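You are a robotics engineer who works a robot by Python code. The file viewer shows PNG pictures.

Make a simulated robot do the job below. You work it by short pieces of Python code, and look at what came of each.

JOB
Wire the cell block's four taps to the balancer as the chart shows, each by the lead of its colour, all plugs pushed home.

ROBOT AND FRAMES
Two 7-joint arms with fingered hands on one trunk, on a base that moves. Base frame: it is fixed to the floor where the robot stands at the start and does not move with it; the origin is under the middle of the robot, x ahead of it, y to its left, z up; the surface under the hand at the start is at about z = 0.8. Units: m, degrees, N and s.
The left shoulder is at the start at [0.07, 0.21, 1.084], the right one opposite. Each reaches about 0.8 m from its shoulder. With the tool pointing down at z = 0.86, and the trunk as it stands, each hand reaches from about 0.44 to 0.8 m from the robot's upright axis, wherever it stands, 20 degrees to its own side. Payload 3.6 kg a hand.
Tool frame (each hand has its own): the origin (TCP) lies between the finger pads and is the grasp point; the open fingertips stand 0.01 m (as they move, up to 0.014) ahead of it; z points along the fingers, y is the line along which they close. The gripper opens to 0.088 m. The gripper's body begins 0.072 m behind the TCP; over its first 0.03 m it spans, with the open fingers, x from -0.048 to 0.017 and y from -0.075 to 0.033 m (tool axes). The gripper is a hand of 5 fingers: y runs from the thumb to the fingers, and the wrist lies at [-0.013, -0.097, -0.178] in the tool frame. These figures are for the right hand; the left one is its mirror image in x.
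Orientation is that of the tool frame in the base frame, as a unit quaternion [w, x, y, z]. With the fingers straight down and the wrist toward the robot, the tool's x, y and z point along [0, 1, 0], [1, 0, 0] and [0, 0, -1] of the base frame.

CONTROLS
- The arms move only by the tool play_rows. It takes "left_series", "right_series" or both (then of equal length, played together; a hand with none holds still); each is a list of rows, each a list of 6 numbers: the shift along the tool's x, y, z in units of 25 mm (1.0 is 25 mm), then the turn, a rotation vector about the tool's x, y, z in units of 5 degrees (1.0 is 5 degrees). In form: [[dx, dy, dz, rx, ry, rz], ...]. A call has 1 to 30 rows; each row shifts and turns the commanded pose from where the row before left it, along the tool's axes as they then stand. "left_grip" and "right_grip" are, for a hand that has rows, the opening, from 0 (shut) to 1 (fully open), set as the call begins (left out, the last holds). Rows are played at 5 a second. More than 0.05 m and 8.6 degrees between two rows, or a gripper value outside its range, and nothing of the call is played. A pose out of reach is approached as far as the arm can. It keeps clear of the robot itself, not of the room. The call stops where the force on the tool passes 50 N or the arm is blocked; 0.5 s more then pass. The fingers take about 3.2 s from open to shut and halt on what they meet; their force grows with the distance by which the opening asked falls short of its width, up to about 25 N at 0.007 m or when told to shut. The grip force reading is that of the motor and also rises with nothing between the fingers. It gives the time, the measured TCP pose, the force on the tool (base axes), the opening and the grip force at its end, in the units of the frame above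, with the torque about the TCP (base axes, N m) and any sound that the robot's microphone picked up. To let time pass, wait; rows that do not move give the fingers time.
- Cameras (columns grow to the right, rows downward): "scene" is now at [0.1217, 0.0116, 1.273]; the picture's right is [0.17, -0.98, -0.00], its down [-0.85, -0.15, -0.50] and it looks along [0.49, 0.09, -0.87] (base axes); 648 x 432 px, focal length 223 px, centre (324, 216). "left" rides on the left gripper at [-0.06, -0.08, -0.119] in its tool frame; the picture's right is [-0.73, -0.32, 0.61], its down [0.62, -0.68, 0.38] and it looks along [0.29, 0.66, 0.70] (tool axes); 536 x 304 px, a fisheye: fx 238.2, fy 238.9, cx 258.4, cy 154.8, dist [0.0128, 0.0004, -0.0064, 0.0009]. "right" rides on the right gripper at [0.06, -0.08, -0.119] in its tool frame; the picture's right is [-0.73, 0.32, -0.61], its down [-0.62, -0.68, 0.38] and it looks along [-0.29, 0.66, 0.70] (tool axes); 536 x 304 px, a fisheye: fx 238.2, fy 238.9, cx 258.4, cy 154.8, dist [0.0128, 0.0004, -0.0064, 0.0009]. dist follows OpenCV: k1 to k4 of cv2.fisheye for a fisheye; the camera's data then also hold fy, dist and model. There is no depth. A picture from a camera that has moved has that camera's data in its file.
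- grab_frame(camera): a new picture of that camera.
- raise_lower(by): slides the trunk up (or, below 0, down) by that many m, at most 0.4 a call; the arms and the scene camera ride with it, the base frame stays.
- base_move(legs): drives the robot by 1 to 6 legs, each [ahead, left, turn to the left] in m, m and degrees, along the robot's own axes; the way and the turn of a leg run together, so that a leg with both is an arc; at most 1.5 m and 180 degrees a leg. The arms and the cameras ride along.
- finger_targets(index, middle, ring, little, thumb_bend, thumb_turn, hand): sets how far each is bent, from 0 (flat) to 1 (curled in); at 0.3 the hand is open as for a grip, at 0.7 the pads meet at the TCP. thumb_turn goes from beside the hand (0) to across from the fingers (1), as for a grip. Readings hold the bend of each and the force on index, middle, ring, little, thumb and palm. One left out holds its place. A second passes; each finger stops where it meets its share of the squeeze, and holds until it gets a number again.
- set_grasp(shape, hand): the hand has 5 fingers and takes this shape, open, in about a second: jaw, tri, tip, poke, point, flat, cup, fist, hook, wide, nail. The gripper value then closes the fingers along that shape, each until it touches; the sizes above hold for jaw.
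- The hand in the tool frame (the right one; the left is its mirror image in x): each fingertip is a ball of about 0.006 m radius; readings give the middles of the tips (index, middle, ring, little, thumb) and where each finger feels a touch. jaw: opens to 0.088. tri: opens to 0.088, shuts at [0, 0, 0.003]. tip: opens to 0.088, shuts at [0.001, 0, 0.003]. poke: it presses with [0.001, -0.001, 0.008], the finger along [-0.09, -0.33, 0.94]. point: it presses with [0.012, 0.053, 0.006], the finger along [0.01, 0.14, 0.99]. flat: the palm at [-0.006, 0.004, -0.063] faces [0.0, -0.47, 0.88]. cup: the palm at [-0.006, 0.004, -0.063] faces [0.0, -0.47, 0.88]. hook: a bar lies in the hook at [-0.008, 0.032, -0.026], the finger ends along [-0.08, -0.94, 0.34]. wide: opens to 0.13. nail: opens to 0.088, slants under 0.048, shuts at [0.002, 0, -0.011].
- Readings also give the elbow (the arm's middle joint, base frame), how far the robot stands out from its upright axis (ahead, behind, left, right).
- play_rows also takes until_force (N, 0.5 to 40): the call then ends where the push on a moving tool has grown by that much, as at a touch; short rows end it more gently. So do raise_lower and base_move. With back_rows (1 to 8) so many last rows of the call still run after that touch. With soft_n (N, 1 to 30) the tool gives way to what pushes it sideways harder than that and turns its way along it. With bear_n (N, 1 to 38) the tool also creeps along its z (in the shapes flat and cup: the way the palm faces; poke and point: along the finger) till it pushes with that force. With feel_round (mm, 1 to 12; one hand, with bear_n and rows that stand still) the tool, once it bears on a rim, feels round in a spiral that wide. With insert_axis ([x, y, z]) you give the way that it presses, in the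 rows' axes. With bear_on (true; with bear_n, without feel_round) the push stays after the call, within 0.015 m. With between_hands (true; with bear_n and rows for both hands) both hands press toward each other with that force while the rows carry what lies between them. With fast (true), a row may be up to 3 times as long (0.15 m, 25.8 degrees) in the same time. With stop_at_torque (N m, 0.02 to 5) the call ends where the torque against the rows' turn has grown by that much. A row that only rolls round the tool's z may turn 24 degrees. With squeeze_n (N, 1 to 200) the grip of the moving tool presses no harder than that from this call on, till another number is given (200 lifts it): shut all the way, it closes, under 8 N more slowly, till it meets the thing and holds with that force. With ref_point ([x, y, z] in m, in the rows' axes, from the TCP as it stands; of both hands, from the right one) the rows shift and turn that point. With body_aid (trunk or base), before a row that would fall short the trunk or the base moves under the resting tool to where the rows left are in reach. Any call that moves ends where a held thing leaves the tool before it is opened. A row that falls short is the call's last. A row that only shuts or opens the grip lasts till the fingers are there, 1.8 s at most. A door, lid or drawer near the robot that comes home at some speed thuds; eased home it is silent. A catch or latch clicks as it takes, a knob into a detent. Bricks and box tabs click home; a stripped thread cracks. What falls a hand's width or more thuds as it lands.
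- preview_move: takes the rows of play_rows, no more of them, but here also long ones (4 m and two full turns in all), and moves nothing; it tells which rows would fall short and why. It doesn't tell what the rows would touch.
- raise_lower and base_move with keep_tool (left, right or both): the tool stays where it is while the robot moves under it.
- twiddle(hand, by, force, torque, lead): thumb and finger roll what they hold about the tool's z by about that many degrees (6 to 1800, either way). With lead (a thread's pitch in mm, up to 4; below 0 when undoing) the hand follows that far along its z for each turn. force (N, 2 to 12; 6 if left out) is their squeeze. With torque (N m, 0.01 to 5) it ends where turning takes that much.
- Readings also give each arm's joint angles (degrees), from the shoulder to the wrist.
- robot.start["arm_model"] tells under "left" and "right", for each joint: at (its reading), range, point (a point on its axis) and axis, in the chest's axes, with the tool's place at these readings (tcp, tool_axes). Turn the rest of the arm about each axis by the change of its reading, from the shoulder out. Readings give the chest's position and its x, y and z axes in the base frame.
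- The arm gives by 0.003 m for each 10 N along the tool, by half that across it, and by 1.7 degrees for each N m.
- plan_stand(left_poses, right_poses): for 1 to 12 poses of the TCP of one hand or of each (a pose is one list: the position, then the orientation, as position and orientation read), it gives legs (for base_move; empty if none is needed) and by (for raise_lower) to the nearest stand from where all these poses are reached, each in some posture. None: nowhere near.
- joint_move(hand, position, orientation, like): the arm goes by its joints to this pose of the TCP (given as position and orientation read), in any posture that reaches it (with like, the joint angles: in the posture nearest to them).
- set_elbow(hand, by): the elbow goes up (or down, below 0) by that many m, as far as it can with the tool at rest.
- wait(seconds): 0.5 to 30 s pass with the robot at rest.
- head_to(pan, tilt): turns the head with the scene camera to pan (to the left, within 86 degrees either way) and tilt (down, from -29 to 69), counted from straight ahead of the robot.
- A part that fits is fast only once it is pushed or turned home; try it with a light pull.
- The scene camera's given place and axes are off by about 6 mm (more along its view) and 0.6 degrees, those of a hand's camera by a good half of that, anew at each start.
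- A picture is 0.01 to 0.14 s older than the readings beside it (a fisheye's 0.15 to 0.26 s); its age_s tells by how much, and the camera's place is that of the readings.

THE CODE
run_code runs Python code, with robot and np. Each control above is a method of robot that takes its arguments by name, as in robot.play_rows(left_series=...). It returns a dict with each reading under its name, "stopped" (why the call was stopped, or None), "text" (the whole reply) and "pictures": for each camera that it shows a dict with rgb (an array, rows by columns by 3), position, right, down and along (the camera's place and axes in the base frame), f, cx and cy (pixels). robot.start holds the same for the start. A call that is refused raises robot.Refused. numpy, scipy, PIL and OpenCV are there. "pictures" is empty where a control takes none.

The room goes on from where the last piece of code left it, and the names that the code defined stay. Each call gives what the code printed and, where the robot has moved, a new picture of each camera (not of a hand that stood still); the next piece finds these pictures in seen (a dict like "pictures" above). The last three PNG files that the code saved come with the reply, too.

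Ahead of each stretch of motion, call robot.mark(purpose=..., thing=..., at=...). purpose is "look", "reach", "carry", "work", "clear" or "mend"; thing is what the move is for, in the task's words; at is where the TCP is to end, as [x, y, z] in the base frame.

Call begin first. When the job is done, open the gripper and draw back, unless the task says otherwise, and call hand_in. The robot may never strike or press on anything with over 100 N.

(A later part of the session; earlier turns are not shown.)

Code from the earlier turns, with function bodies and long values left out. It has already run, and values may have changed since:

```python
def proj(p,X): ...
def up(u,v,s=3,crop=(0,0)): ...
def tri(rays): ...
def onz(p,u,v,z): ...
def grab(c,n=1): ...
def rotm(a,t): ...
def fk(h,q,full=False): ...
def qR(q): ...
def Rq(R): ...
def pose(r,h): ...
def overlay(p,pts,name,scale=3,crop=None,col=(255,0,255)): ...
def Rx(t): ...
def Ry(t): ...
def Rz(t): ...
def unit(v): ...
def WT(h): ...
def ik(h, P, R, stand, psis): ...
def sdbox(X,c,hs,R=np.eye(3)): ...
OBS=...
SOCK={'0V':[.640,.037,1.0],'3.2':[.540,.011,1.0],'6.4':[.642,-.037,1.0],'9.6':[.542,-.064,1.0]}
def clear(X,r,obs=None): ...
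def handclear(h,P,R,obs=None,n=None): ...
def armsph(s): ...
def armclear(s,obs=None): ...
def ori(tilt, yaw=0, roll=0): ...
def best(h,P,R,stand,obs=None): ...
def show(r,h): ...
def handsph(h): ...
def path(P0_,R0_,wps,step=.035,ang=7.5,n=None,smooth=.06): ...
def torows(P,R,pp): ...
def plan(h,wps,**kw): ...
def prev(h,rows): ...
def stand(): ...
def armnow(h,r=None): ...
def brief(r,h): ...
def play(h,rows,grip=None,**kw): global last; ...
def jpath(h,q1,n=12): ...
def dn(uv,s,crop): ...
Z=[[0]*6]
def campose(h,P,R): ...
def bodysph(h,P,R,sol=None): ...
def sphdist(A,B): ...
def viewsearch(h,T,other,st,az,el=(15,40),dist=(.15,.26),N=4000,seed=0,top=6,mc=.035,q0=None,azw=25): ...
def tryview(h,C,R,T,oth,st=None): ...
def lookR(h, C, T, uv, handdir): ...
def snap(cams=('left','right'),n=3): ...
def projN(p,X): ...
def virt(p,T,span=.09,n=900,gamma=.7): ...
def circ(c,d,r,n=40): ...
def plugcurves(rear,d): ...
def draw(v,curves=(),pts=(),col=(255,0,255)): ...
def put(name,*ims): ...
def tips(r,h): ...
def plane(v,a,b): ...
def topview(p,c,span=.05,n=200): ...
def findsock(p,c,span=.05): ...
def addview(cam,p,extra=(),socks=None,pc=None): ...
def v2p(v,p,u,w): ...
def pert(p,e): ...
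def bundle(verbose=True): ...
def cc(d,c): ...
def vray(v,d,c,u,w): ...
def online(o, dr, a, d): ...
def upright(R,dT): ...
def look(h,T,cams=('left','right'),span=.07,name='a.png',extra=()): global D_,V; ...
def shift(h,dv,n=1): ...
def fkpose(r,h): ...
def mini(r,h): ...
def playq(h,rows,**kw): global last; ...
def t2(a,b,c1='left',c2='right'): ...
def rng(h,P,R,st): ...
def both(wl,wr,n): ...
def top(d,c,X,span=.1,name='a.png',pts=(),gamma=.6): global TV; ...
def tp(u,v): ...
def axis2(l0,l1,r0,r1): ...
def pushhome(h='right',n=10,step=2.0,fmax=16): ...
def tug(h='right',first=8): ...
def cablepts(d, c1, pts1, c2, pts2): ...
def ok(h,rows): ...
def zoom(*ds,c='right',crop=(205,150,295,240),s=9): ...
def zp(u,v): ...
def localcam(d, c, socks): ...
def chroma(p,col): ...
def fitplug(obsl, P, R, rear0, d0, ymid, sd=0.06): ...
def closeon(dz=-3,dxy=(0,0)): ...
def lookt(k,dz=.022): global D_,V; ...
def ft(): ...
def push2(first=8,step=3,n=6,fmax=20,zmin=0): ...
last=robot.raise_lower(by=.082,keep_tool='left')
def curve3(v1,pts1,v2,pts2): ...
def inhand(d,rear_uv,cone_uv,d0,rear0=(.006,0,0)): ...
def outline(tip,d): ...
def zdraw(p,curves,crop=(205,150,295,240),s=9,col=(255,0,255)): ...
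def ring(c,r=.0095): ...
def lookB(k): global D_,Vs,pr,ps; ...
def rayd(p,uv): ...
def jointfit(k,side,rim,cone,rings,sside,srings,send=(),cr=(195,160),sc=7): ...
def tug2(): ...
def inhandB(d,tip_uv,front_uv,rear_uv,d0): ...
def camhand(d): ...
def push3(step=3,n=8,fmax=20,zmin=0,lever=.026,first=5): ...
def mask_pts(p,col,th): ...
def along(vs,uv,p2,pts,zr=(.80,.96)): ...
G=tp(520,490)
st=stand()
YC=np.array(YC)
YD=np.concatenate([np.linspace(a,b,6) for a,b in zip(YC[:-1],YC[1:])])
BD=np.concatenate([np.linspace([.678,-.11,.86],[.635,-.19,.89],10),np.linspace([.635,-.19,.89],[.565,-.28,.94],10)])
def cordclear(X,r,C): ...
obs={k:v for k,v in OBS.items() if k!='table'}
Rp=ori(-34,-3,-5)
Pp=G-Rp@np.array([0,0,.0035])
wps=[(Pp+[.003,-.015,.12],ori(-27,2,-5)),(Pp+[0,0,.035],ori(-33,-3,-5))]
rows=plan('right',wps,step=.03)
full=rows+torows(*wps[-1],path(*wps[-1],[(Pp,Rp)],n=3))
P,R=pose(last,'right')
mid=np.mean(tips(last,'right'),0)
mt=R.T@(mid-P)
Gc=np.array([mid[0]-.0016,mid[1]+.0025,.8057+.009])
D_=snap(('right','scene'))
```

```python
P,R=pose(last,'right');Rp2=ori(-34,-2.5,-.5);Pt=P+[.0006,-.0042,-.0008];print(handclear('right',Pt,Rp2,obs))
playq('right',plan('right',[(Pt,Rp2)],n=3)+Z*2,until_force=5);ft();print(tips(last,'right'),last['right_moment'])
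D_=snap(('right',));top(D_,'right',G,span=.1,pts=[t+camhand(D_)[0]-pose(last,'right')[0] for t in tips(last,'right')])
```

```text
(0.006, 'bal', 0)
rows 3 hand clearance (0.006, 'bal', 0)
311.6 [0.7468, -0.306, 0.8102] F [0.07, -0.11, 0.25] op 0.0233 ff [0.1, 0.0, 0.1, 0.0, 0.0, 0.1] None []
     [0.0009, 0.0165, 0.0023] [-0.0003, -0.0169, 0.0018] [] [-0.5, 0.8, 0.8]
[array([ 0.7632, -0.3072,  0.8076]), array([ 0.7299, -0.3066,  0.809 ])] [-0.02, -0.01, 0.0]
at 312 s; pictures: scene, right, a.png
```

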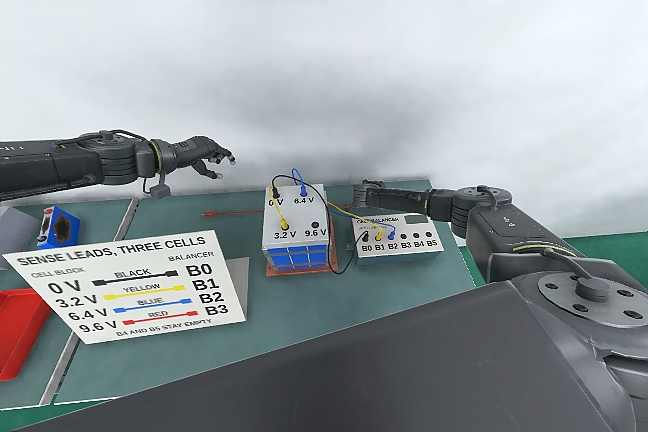

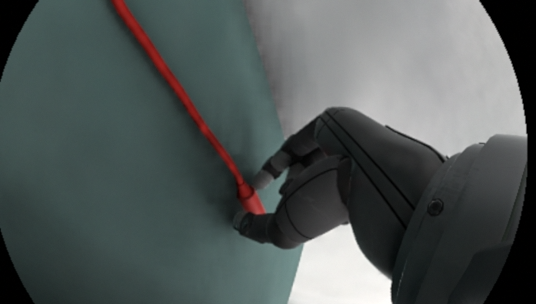

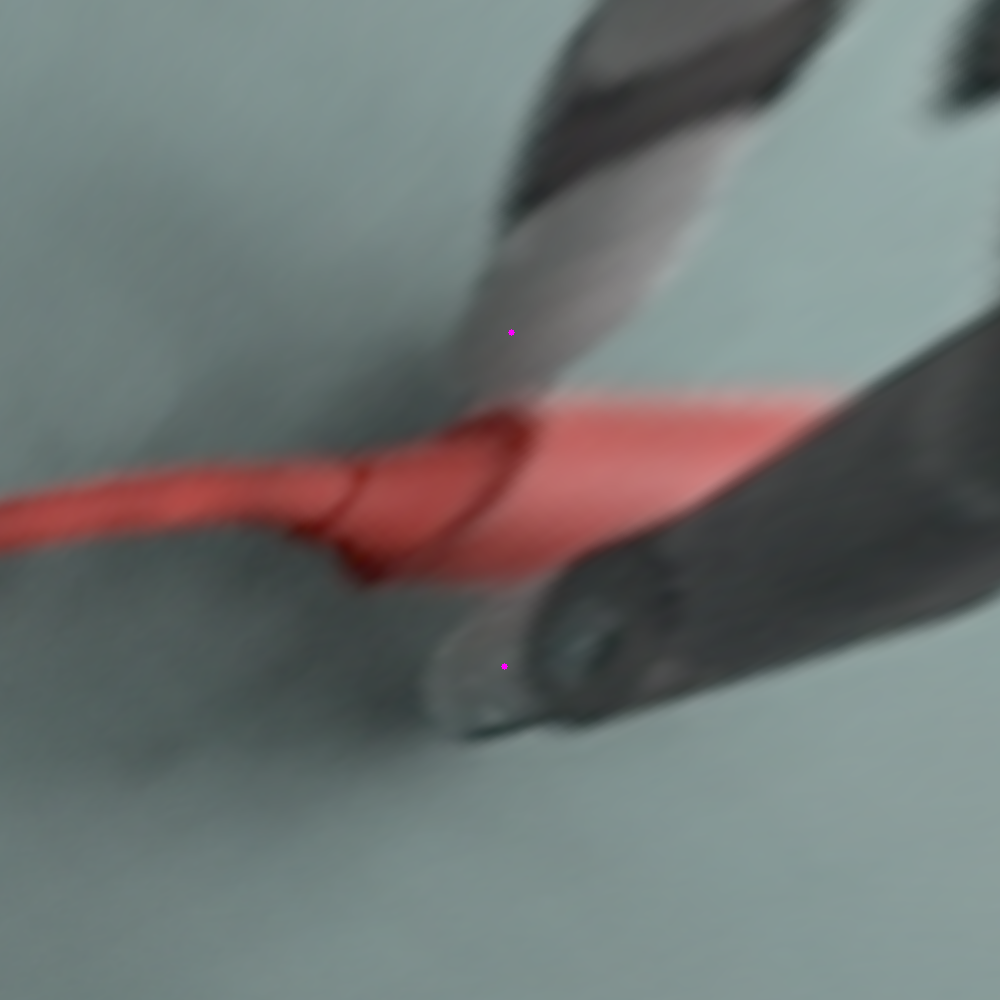

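```python
playq('right',shift('right',[0,0,-3.8],2)+Z*3,right_grip=0,squeeze_n=200);ft();print(tips(last,'right'),last['right_moment'])
d0=snap(('right',))
robot.mark(purpose="carry",thing="red lead's plug to B3",at=[0.559,-0.339,0.915])
playq('right',Z+shift('right',[3,-12,25],3)+Z*2,squeeze_n=10);ft()
D_=snap(('right',));put('a.png',*zoom(d0,D_))
```

```text
313.2 [0.7485, -0.3056, 0.8105] F [2.57, -0.9, 8.4] op 0.0031 ff [30.8, 0.0, 0.1, 0.1, 23.0, 0.1] None []
     [-0.0002, 0.011, 0.0046] [-0.0001, -0.0077, 0.0014] [[0.0008, 0.0089, 0.006], [-0.0003, -0.005, 0.0026]] [2.7, -0.9, 10.1]
[array([ 0.7594, -0.3088,  0.8068]), array([ 0.7408, -0.3061,  0.8094])] [-0.08, -0.14, 0.01]
314.6 [0.7507, -0.318, 0.8315] F [-0.06, -0.12, 0.3] op 0.0022 ff [5.6, 0.1, 0.1, 0.0, 5.7, 0.1] None []
     [0.0008, 0.0093, 0.0048] [-0.0001, -0.0105, 0.0033] [[0.0006, 0.0065, 0.0044], [0.0008, -0.0074, 0.0038]] [-0.2, 0.6, 0.1]
at 315 s; pictures: scene, right, a.png
```

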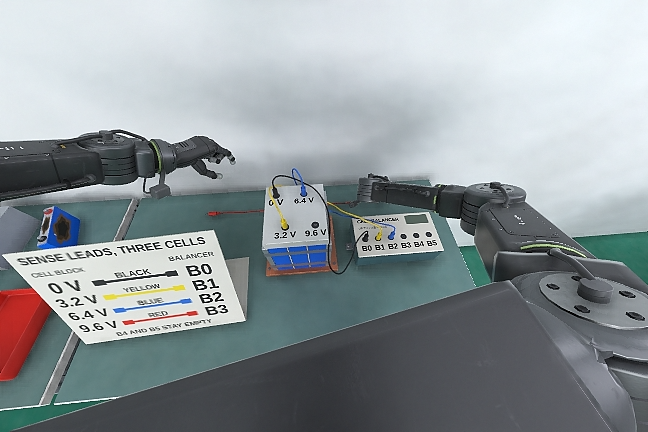

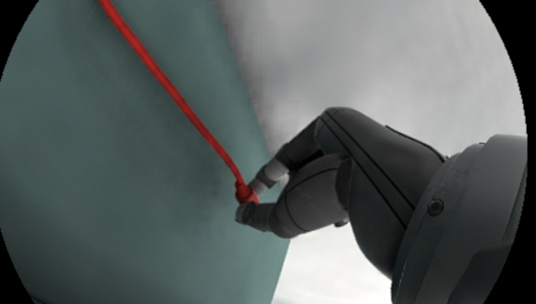

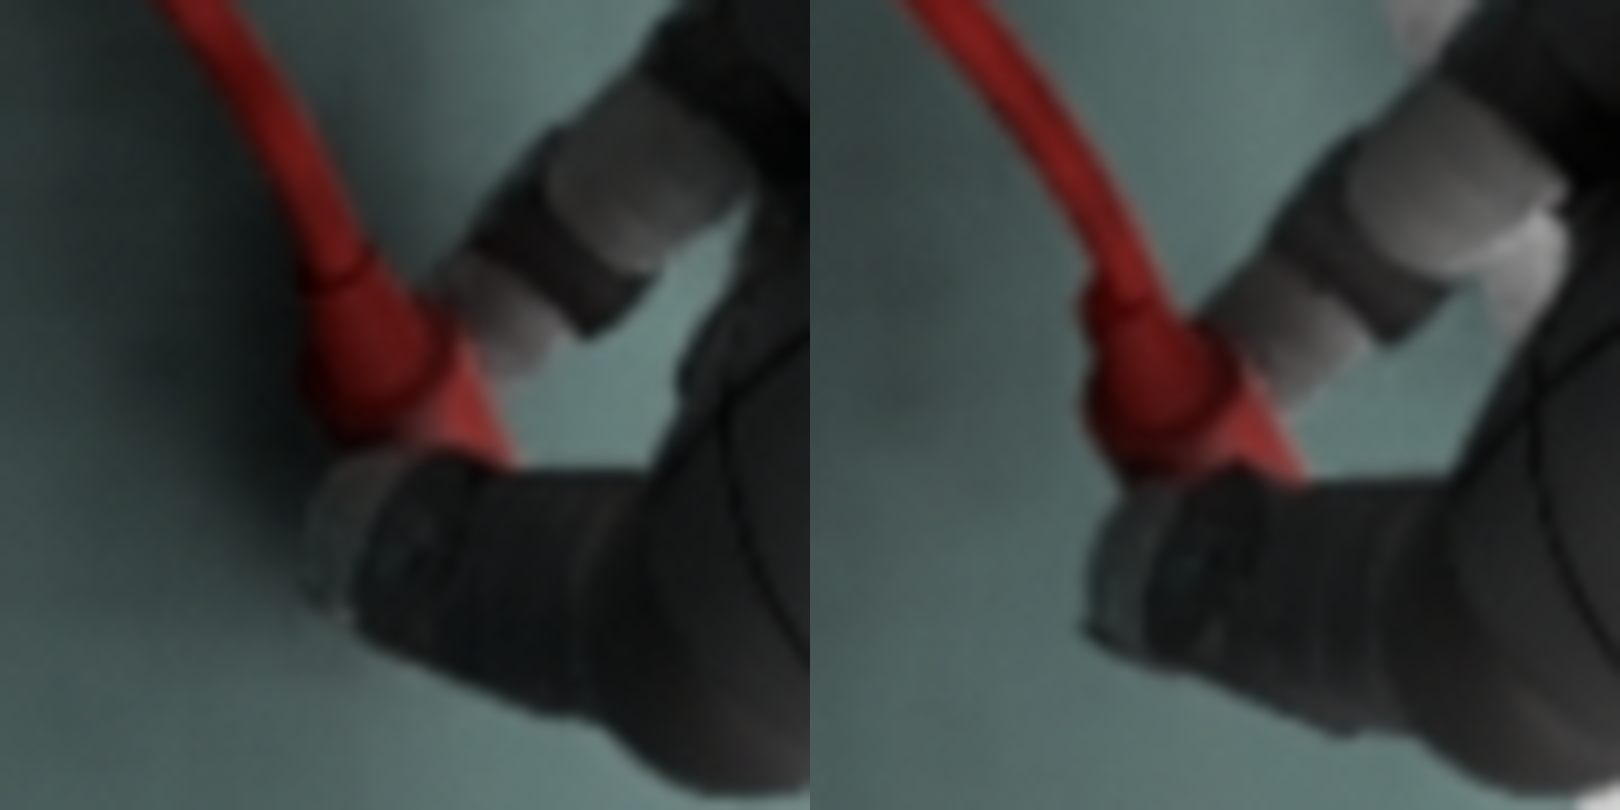

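```python
tipT,dT=inhand(D_,(1166,388),(1120,295),[-.82,0,.56])
rows=plan('right',[([.795,-.41,.89],ori(-37,0,2)),([.80,-.50,.99],ori(-35,0,4))],step=.03)
if ok('right',rows):
    playq('right',rows);ft()
    th=last['right_fingertips'][4];ix=last['right_fingertips'][0]
    if not last['stopped'] and abs(th[0]-ix[0])<.004 and last['right_finger forces'][0]>3:
        rows=plan('right',[([.80,-.615,1.225],ori(-28,-5,10))],step=.028)
        if ok('right',rows): play('right',rows+Z*2);ft()
d0=D_;D_=snap(('right','scene'),n=1);put('a.png',zoom(D_)[0][:800],virt(cc(D_,'scene'),[.72,-.22,.82],span=.4,n=800)['rgb'])
```

```text
rear [ 0.0083 -0.0006  0.0026] d [-0.8413 -0.0109  0.5404] a -57.3 res [-0.5 -0.2 -0.1 -0.2 -0.2  0.2  0.2]
pinch from rear 7.5 ahead of pinch line 3.1
rows 10 hand clearance (0.029, 'bal', 0)
317.1 [0.8007, -0.5011, 0.992] F [0.3, 0.0, 0.8] op 0.0038 ff [5.6, 0.0, 0.0, 0.0, 5.6, 0.0] None []
     [0.0008, 0.0093, 0.0048] [0.0002, -0.0115, 0.0027] [[0.0015, 0.0068, 0.0056], [0.0009, -0.0068, 0.0025]] [0.3, 0.0, 0.8]
rows 11 hand clearance (0.034, 'wall', 15)
t 320.9 right P [ 0.7975 -0.6153  1.2239] F [-0.3, -0.9, -0.7] open 0.0032 grip 4.4 ff [5.5, 0.0, 0.1, 0.0, 5.6, 0.1] q [83.6, 79.6, -67.6, 77.2, 48.6, -64.3, 10.1] chest [0.1422, -0.0803, 1.2905] arm (0.15, 'wall', 1) stopped None
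   > left_mean force: [-0.18, 0.05, 0.19]
   > right_mean force: [0.01, 0.1, -0.09]
   > right_touch: [[0.0011, 0.0054, 0.0054], -, -, -, [0.0005, -0.0073, 0.0035]]
   > right joints allow a turn about the tool's z of: [40.0, -60.0]
     [0.0008, 0.0093, 0.0048] [0.0, -0.0115, 0.0025] [[0.0011, 0.0054, 0.0054], [0.0005, -0.0073, 0.0035]] [-0.3, -0.9, -0.7]
at 321 s; pictures: scene, right, a.png
```

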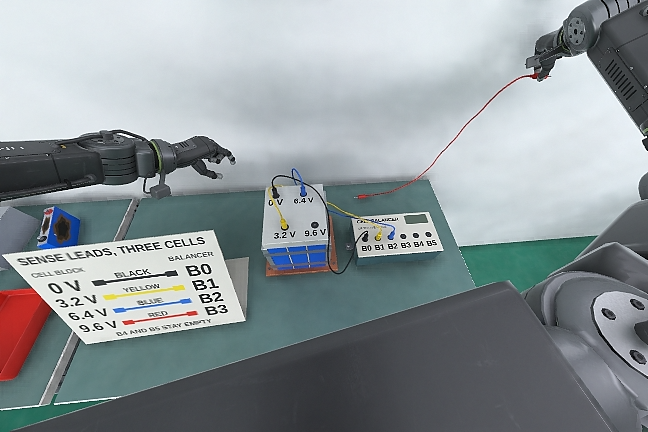

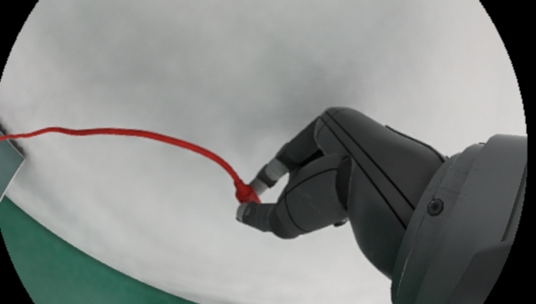

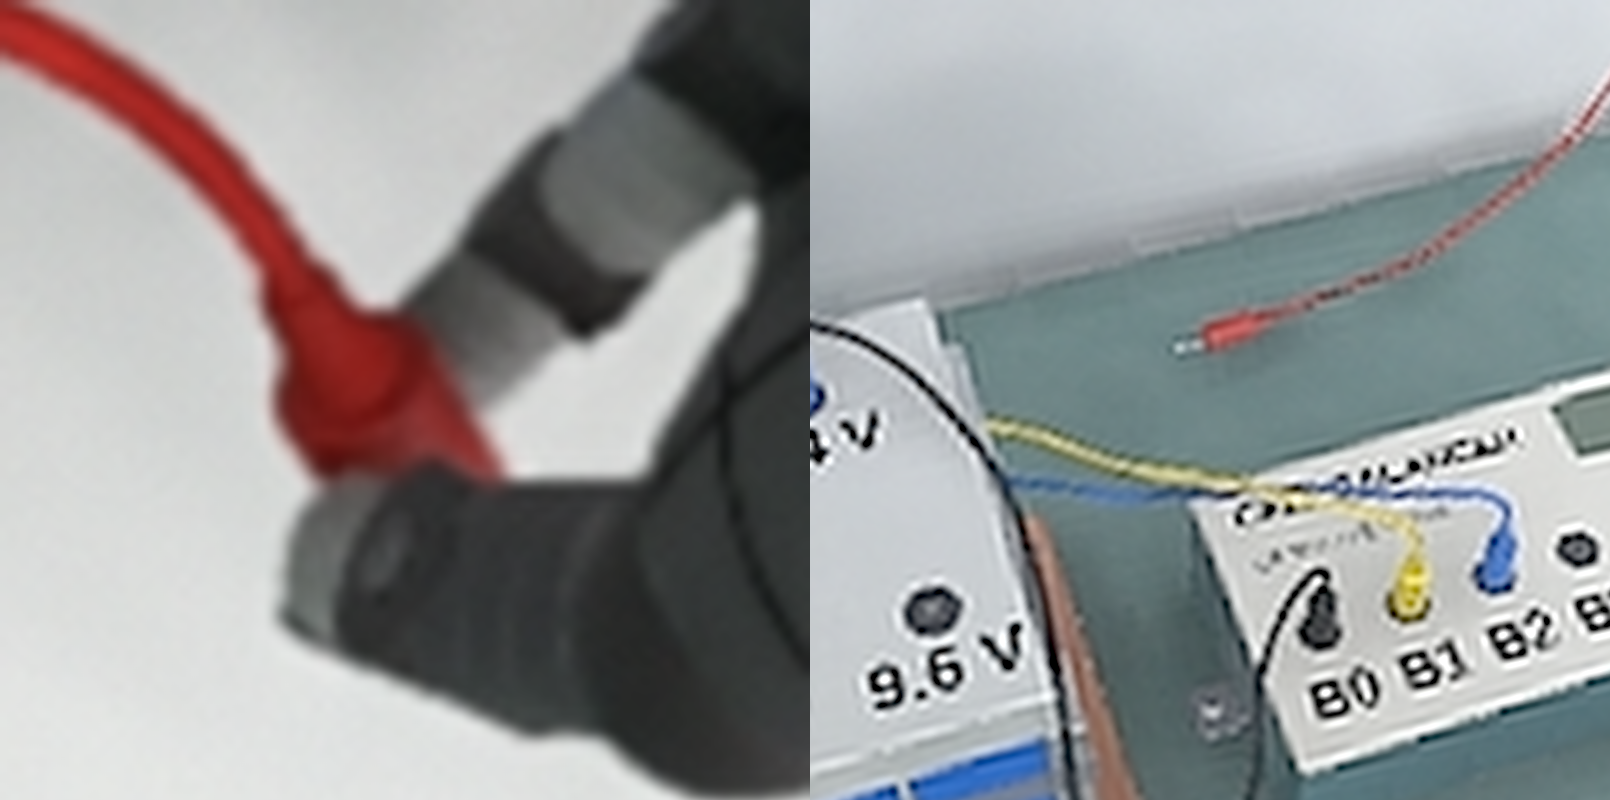

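```python
tipT,dT=inhand(D_,(352,375),(297,290),[-.88,0,.47])
RB=ori(62,-10);S3=SOCK['B3']
rows=plan('right',[([.70,-.48,1.10],ori(12,-8,5)),([S3[0]-.002,S3[1]-.014,.937],RB)],step=.035,ang=6.5)
if ok('right',rows):
    play('right',rows+Z*3);ft()
    lookB('B3');put('c.png',*zoom(D_))
```

```text
rear [ 0.0093 -0.0013  0.002 ] d [-0.8667  0.0482  0.4966] a -60.2 res [ 0.5  0.8  0.2  0.2  0.5 -0.2 -0.4]
pinch from rear 8.5 ahead of pinch line 2.9
rows 15 hand clearance (0.044, 'bal', 18)
t 326.8 right P [ 0.5559 -0.3447  0.9389] F [-0.6, 0.7, -0.9] open 0.0053 grip 4.1 ff [5.7, 0.0, 0.0, 0.0, 5.6, 0.0] q [-30.2, 17.6, 36.4, 108.3, 93.5, -57.6, -1.3] chest [0.1414, -0.0788, 1.291] arm (0.109, 'bal', 0) stopped None
   > left_mean force: [-0.16, 0.13, -0.01]
   > right_mean force: [-0.28, -0.19, -0.2]
   > right_touch: [[0.0002, 0.0056, 0.0052], -, -, -, [0.0007, -0.0062, 0.0027]]
   > right joints allow a turn about the tool's z of: [140.0, -70.0]
     [-0.0005, 0.0094, 0.0041] [-0.0007, -0.0099, 0.0015] [[0.0002, 0.0056, 0.0052], [0.0007, -0.0062, 0.0027]] [-0.6, 0.7, -0.9]
scene ['B3', '9.6'] [-0.1  0.  -0.1 -0.   0.1 -0.2]
tip-target [ 0.0649 -3.1223 28.4885] dir [ 0.0544  0.0249 -0.9982]
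at 327 s; pictures: scene, right, a.png, b.png, c.png
```

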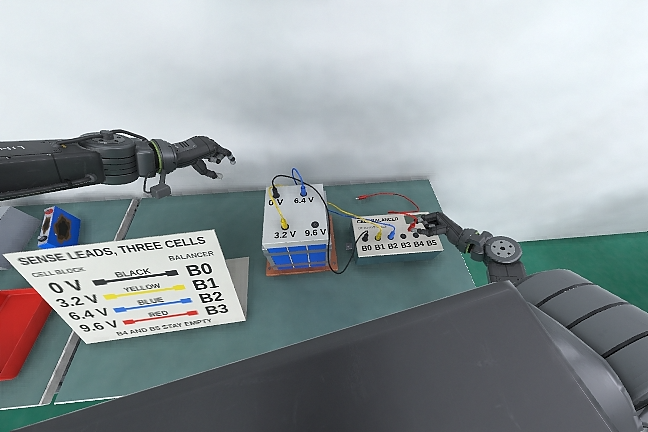

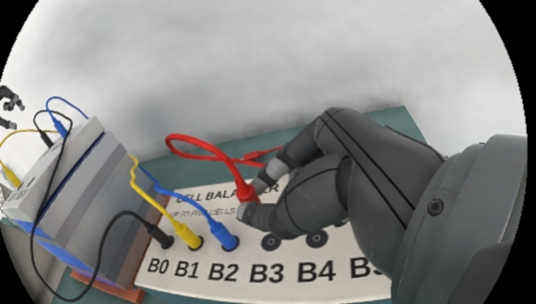

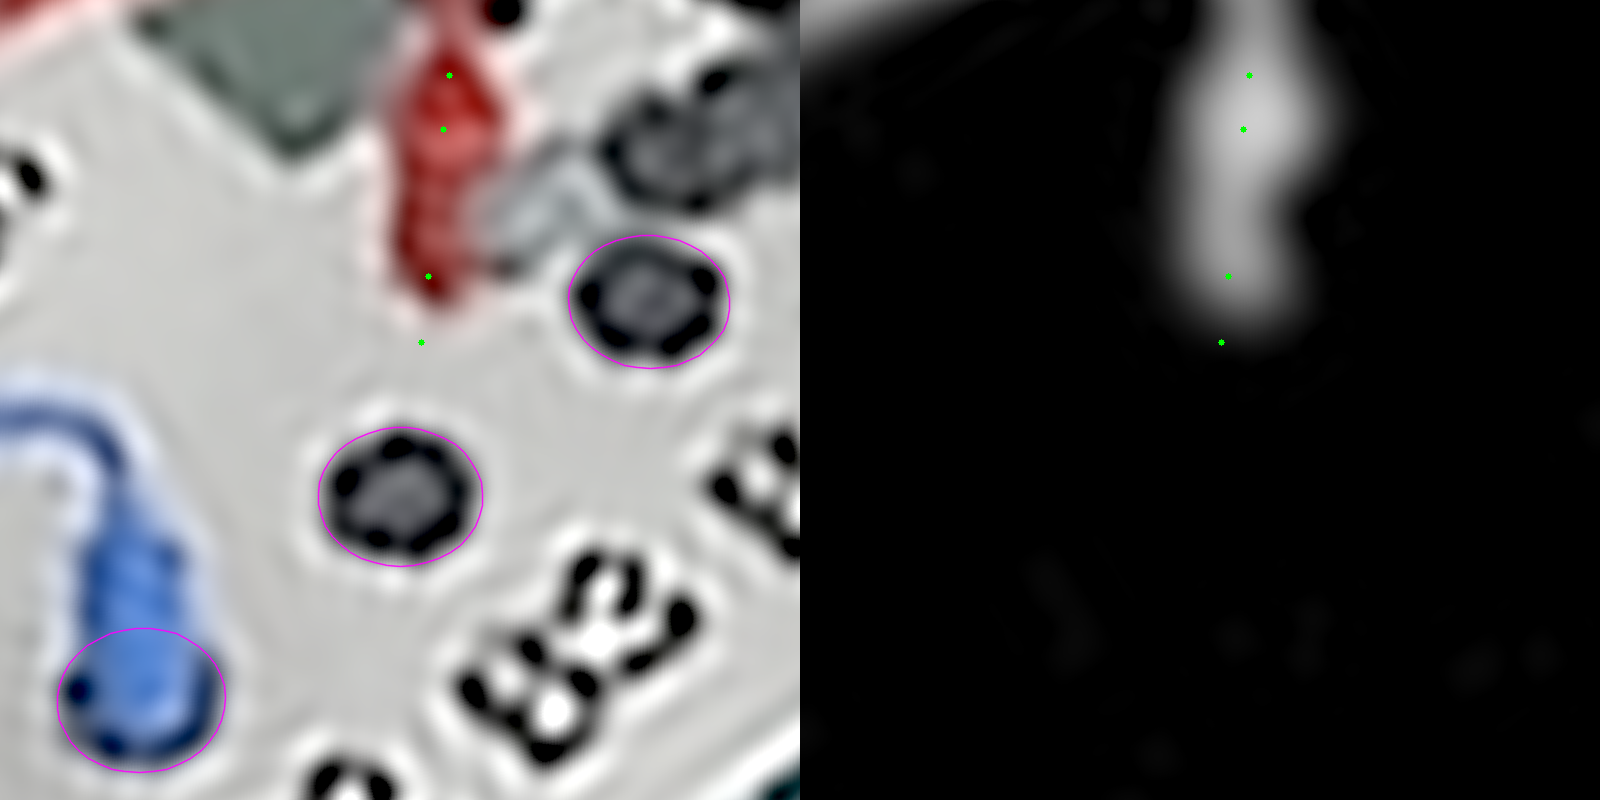

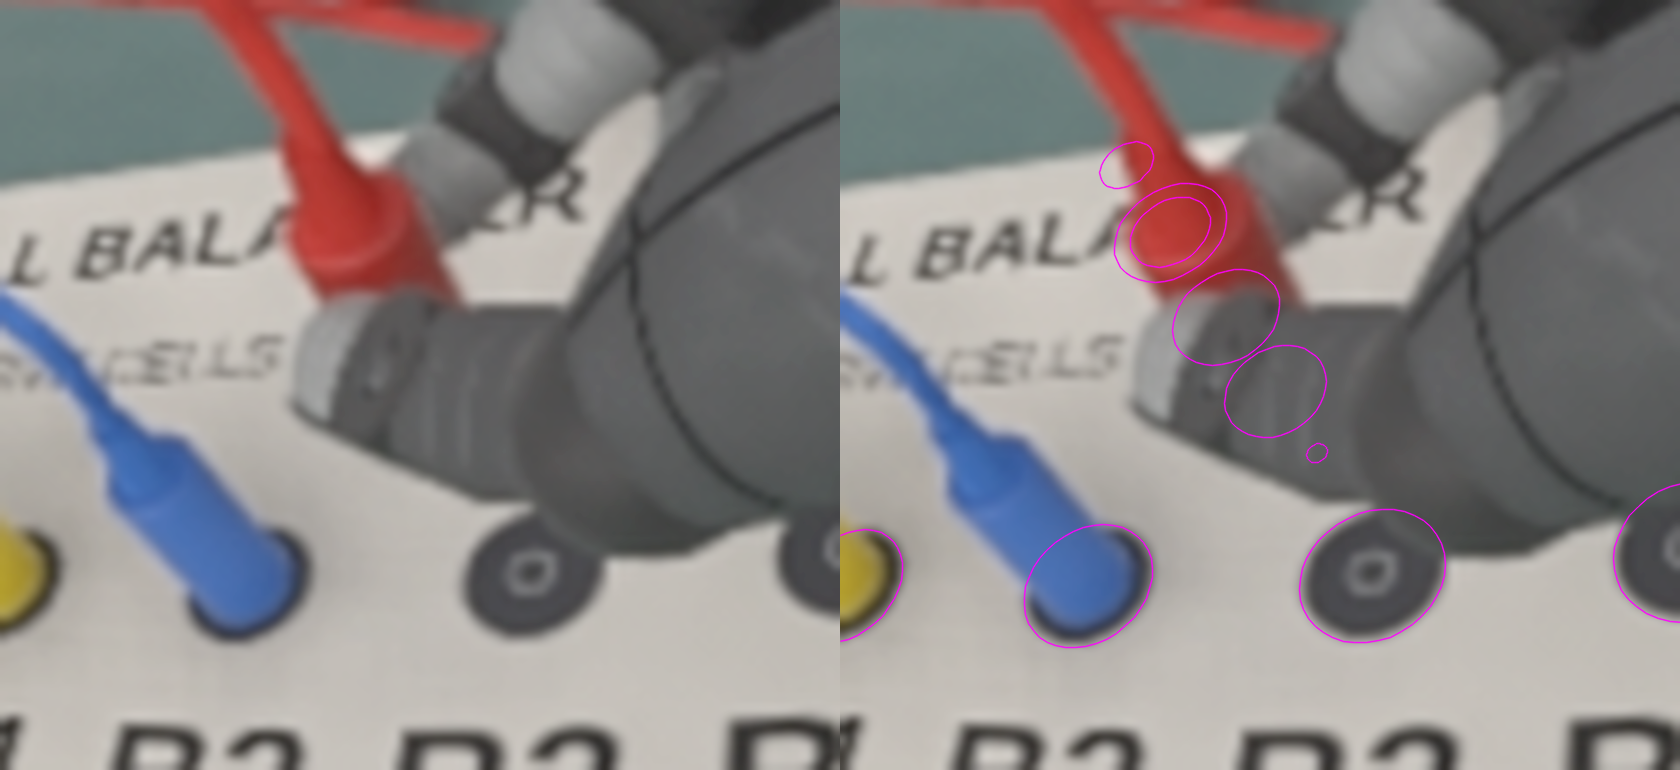

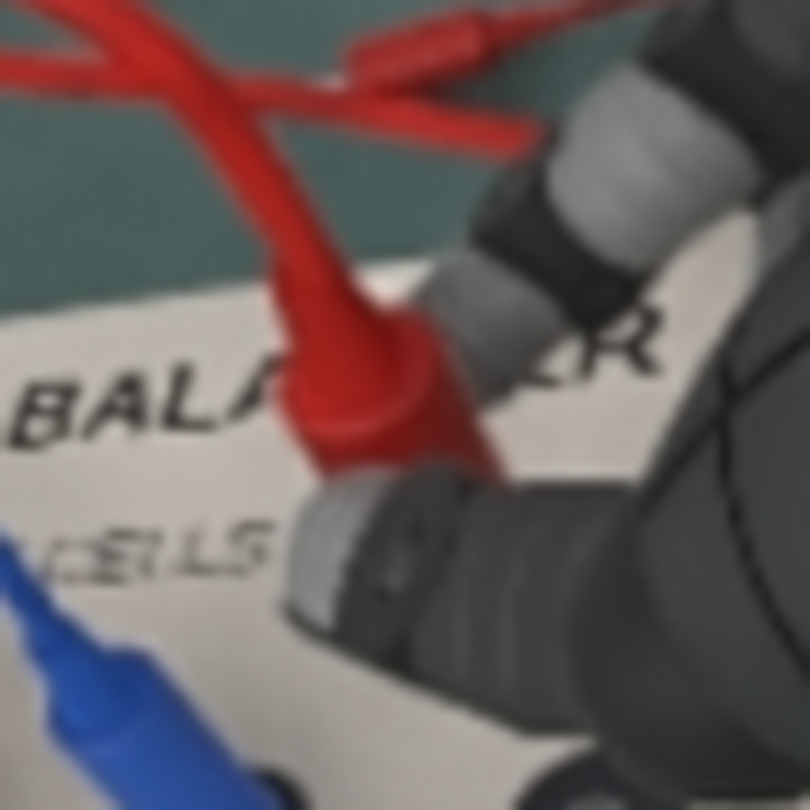

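```python
SIDE=[(411,192),(437,245),(464,300),(297,260),(320,297)];RIM=[(380,169),(400,176),(287,230),(335,270),(377,254),(407,217)];CONE=[(311,153)]
off,dd=jointfit('B3',SIDE,RIM,CONE,{'B2':[(190,600),(200,625),(235,640),(280,620),(305,590),(310,565),(295,535),(270,527)],'B3':[(464,590),(478,622),(520,637),(570,620),(598,588),(480,545),(515,518)]},[(392,130),(390,200),(388,260),(505,110),(503,140),(487,285)],{'B3':(399,497),'B4':(648,301),'B2':(140,698)},[(440,322)])
P,R=pose(last,'right');tipT=R.T@(S3+off-P);dT=R.T@dd;RU=upright(R,dT);print(tipT,dT)
playq('right',plan('right',[(S3+[0,0,.003]-RU@tipT,RU)],n=4)+Z*3);ft()
lookB('B3')
```

```text
tip-hole [-1.  -3.9 28.4] +- [0.6 0.4 0.4] lean [0.7 2.7] e [-0.3  0.2 -0.6  0.4  0.1  8.9 -0.1 -0.1]
[-0.1  0.1 -0.6  1.4  0.2 -0.1 -0.1 -0.1  0.   0.7  0.3 -0.2  0.2 -0.  -0.1  0.6  0.3  0.1 -0.5 -0.5  0.6 -1.4 -0.4 -0.4 -0.7 -0.6 -1.8 -0.2  0.4  0.5 -0.4
  0.7  1.1  0.6  0.4  0.9 -0.2 -0.3  0.6 -0.  -0.5  0.   0.2 -0.3  0.7 -0.3  0.3 -0.1 -0.   0.5 -0.4  0.4]
[-0.0276 -0.0001  0.022 ] [-0.8603  0.0035  0.5098]
rows 4 hand clearance (0.023, 'bal', 18)
328.2 [0.5563, -0.3396, 0.9133] F [-0.24, 0.05, -0.45] op 0.0053 ff [5.8, 0.1, 0.1, 0.0, 5.8, 0.0] None []
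     [-0.0005, 0.0094, 0.0041] [-0.0007, -0.0099, 0.0015] [[0.0006, 0.0063, 0.0042], [0.0011, -0.0061, 0.0034]] [0.4, 0.2, 0.2]
scene ['9.6'] [-0.   0.  -0.  -0.1 -0.  -0. ]
tip-target [-1.0247 -0.4053  2.5177] dir [-0.0006  0.0017 -1.    ]
at 328 s; pictures: scene, right, a.png, b.png
```

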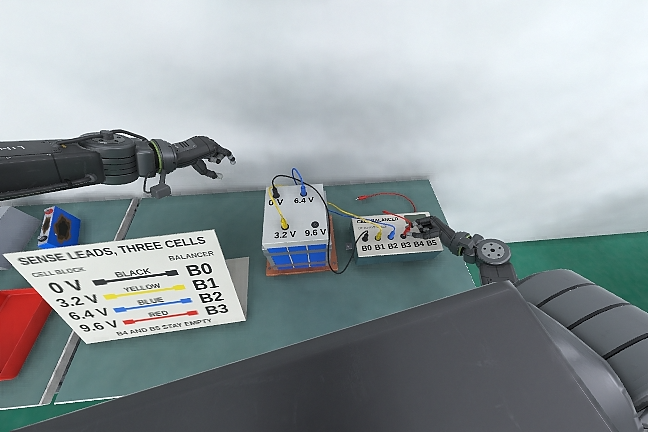

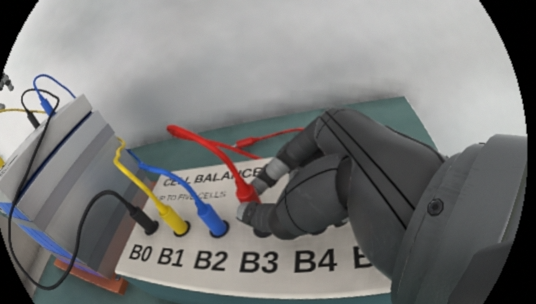

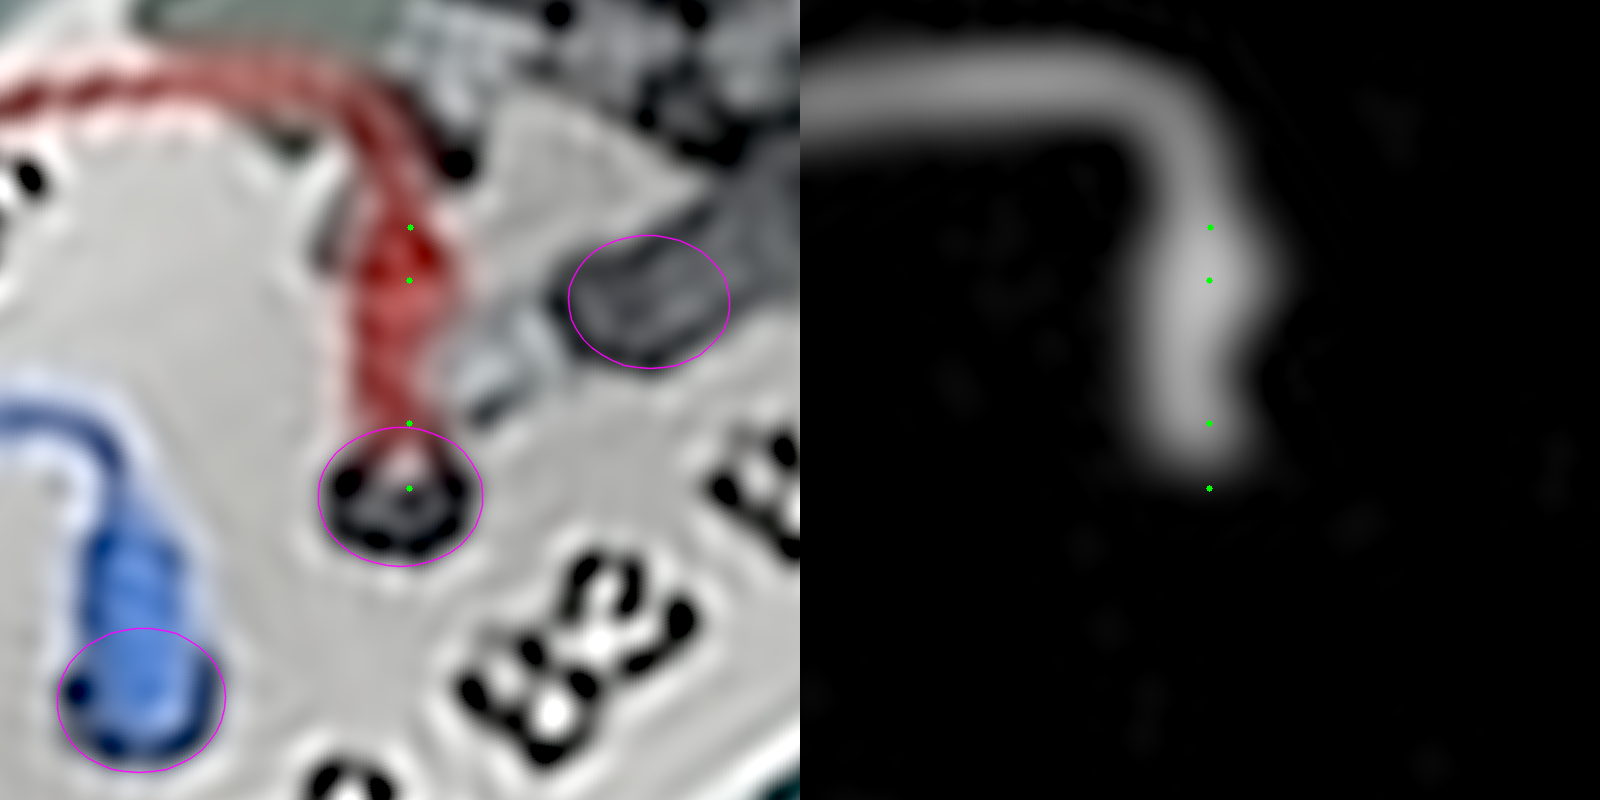

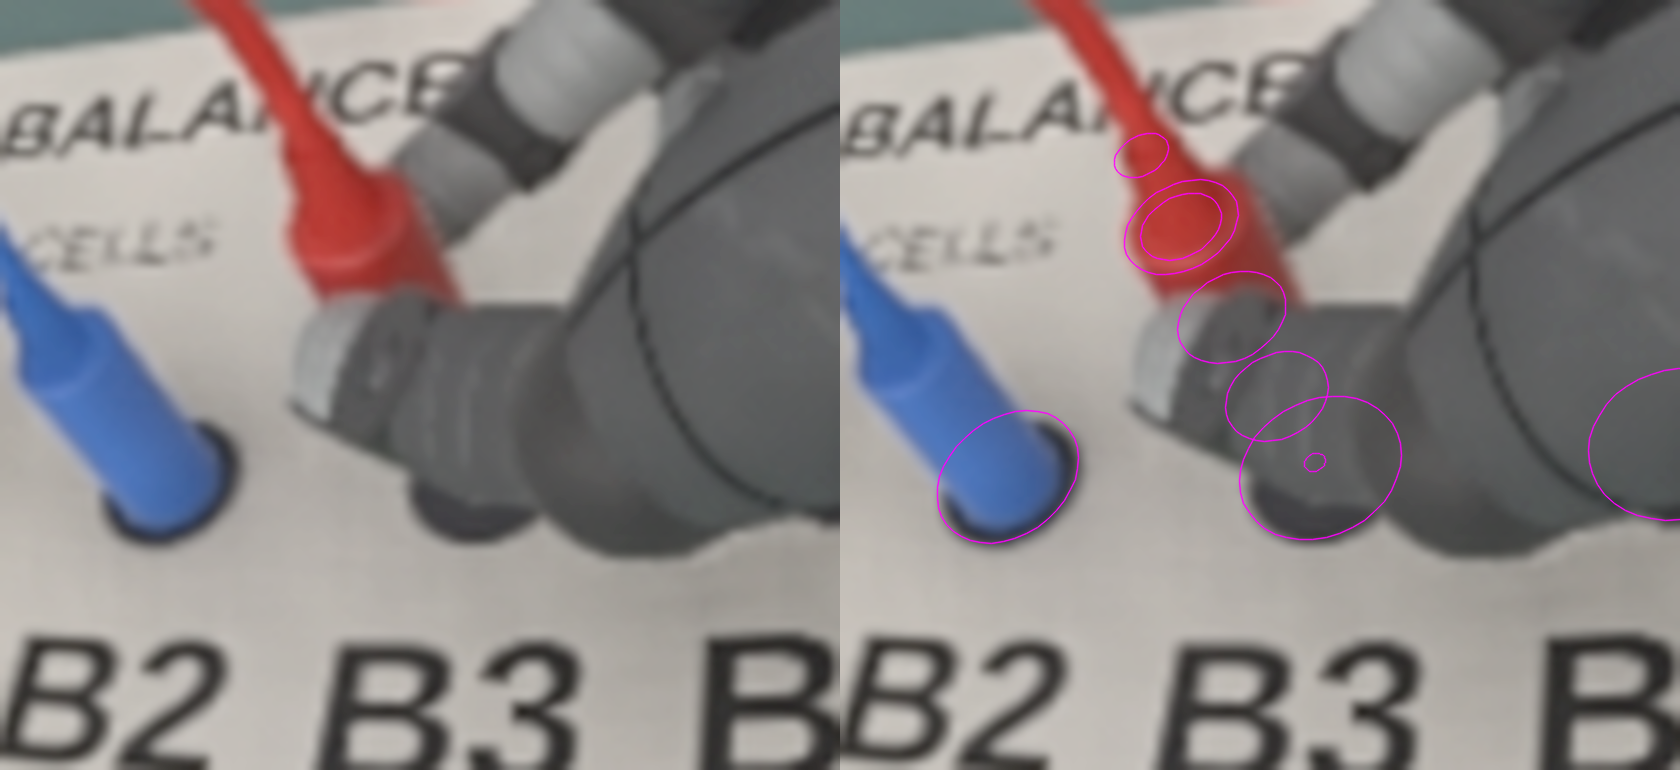

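```python
off,dd=jointfit('B3',SIDE,RIM,CONE,{'B2':[(104,500),(118,532),(155,545),(200,530),(232,495),(240,465),(225,432),(197,421)],'B3':[(409,490),(425,527),(470,544),(515,533),(535,518)]},[(351,290),(350,350),(351,405),(461,270),(459,300),(450,430)],{'B3':(399,497),'B2':(140,698)},[(400,468)])
if np.hypot(*off[:2])<.0016:
    robot.mark(purpose="work",thing="red lead's plug into B3",at=[0.557,-0.339,0.897])
    playq('right',shift('right',[-off[0]*800,-off[1]*800,-1])+shift('right',[0,0,-8.5],6)+Z*2,until_force=3);ft()
    lookB('B3')
```

```text
tip-hole [ 0.6 -0.4  3.3] +- [0.6 0.4 0.5] lean [1.  0.7] e [ 0.9  0.8 -0.4  0.4  0.2  9.  -0.1 -0.1]
[ 0.4  0.4 -0.4  1.3  0.5  0.  -0.1 -0.1  0.   0.7  0.4 -0.   0.3  0.  -0.3  0.5  0.2  0.  -0.7 -0.6  0.5 -1.2 -0.3  0.2 -0.3 -0.5 -0.4  0.   0.4  0.  -0.4
 -0.   0.4  0.5  0.4 -0.1  0.3  0.1 -0.4  0.2  0.1 -0.4  1.5 -0.2  0.2  0.5 -0.5  0.4]
330.9 [0.5565, -0.3391, 0.9046] F [0.38, 0.09, 2.8] op 0.0034 ff [11.3, 0.0, 0.0, 0.0, 10.7, 0.1] stopped in row 9 (right hand): the force on the tool changed by as much as was asked; the commanded pose now lies on the row's line, as far along as the tool got []
     [0.0009, 0.0088, 0.0037] [-0.0007, -0.0099, 0.0015] [[0.0011, 0.0061, 0.0048], [0.001, -0.0067, 0.0028]] [0.4, -0.3, 3.3]
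scene ['9.6'] [-0.   0.  -0.  -0.2 -0.1 -0. ]
tip-target [-0.8247  0.0947 -6.1823] dir [-0.0006  0.0017 -1.    ]
at 331 s; pictures: scene, right, a.png, b.png
```

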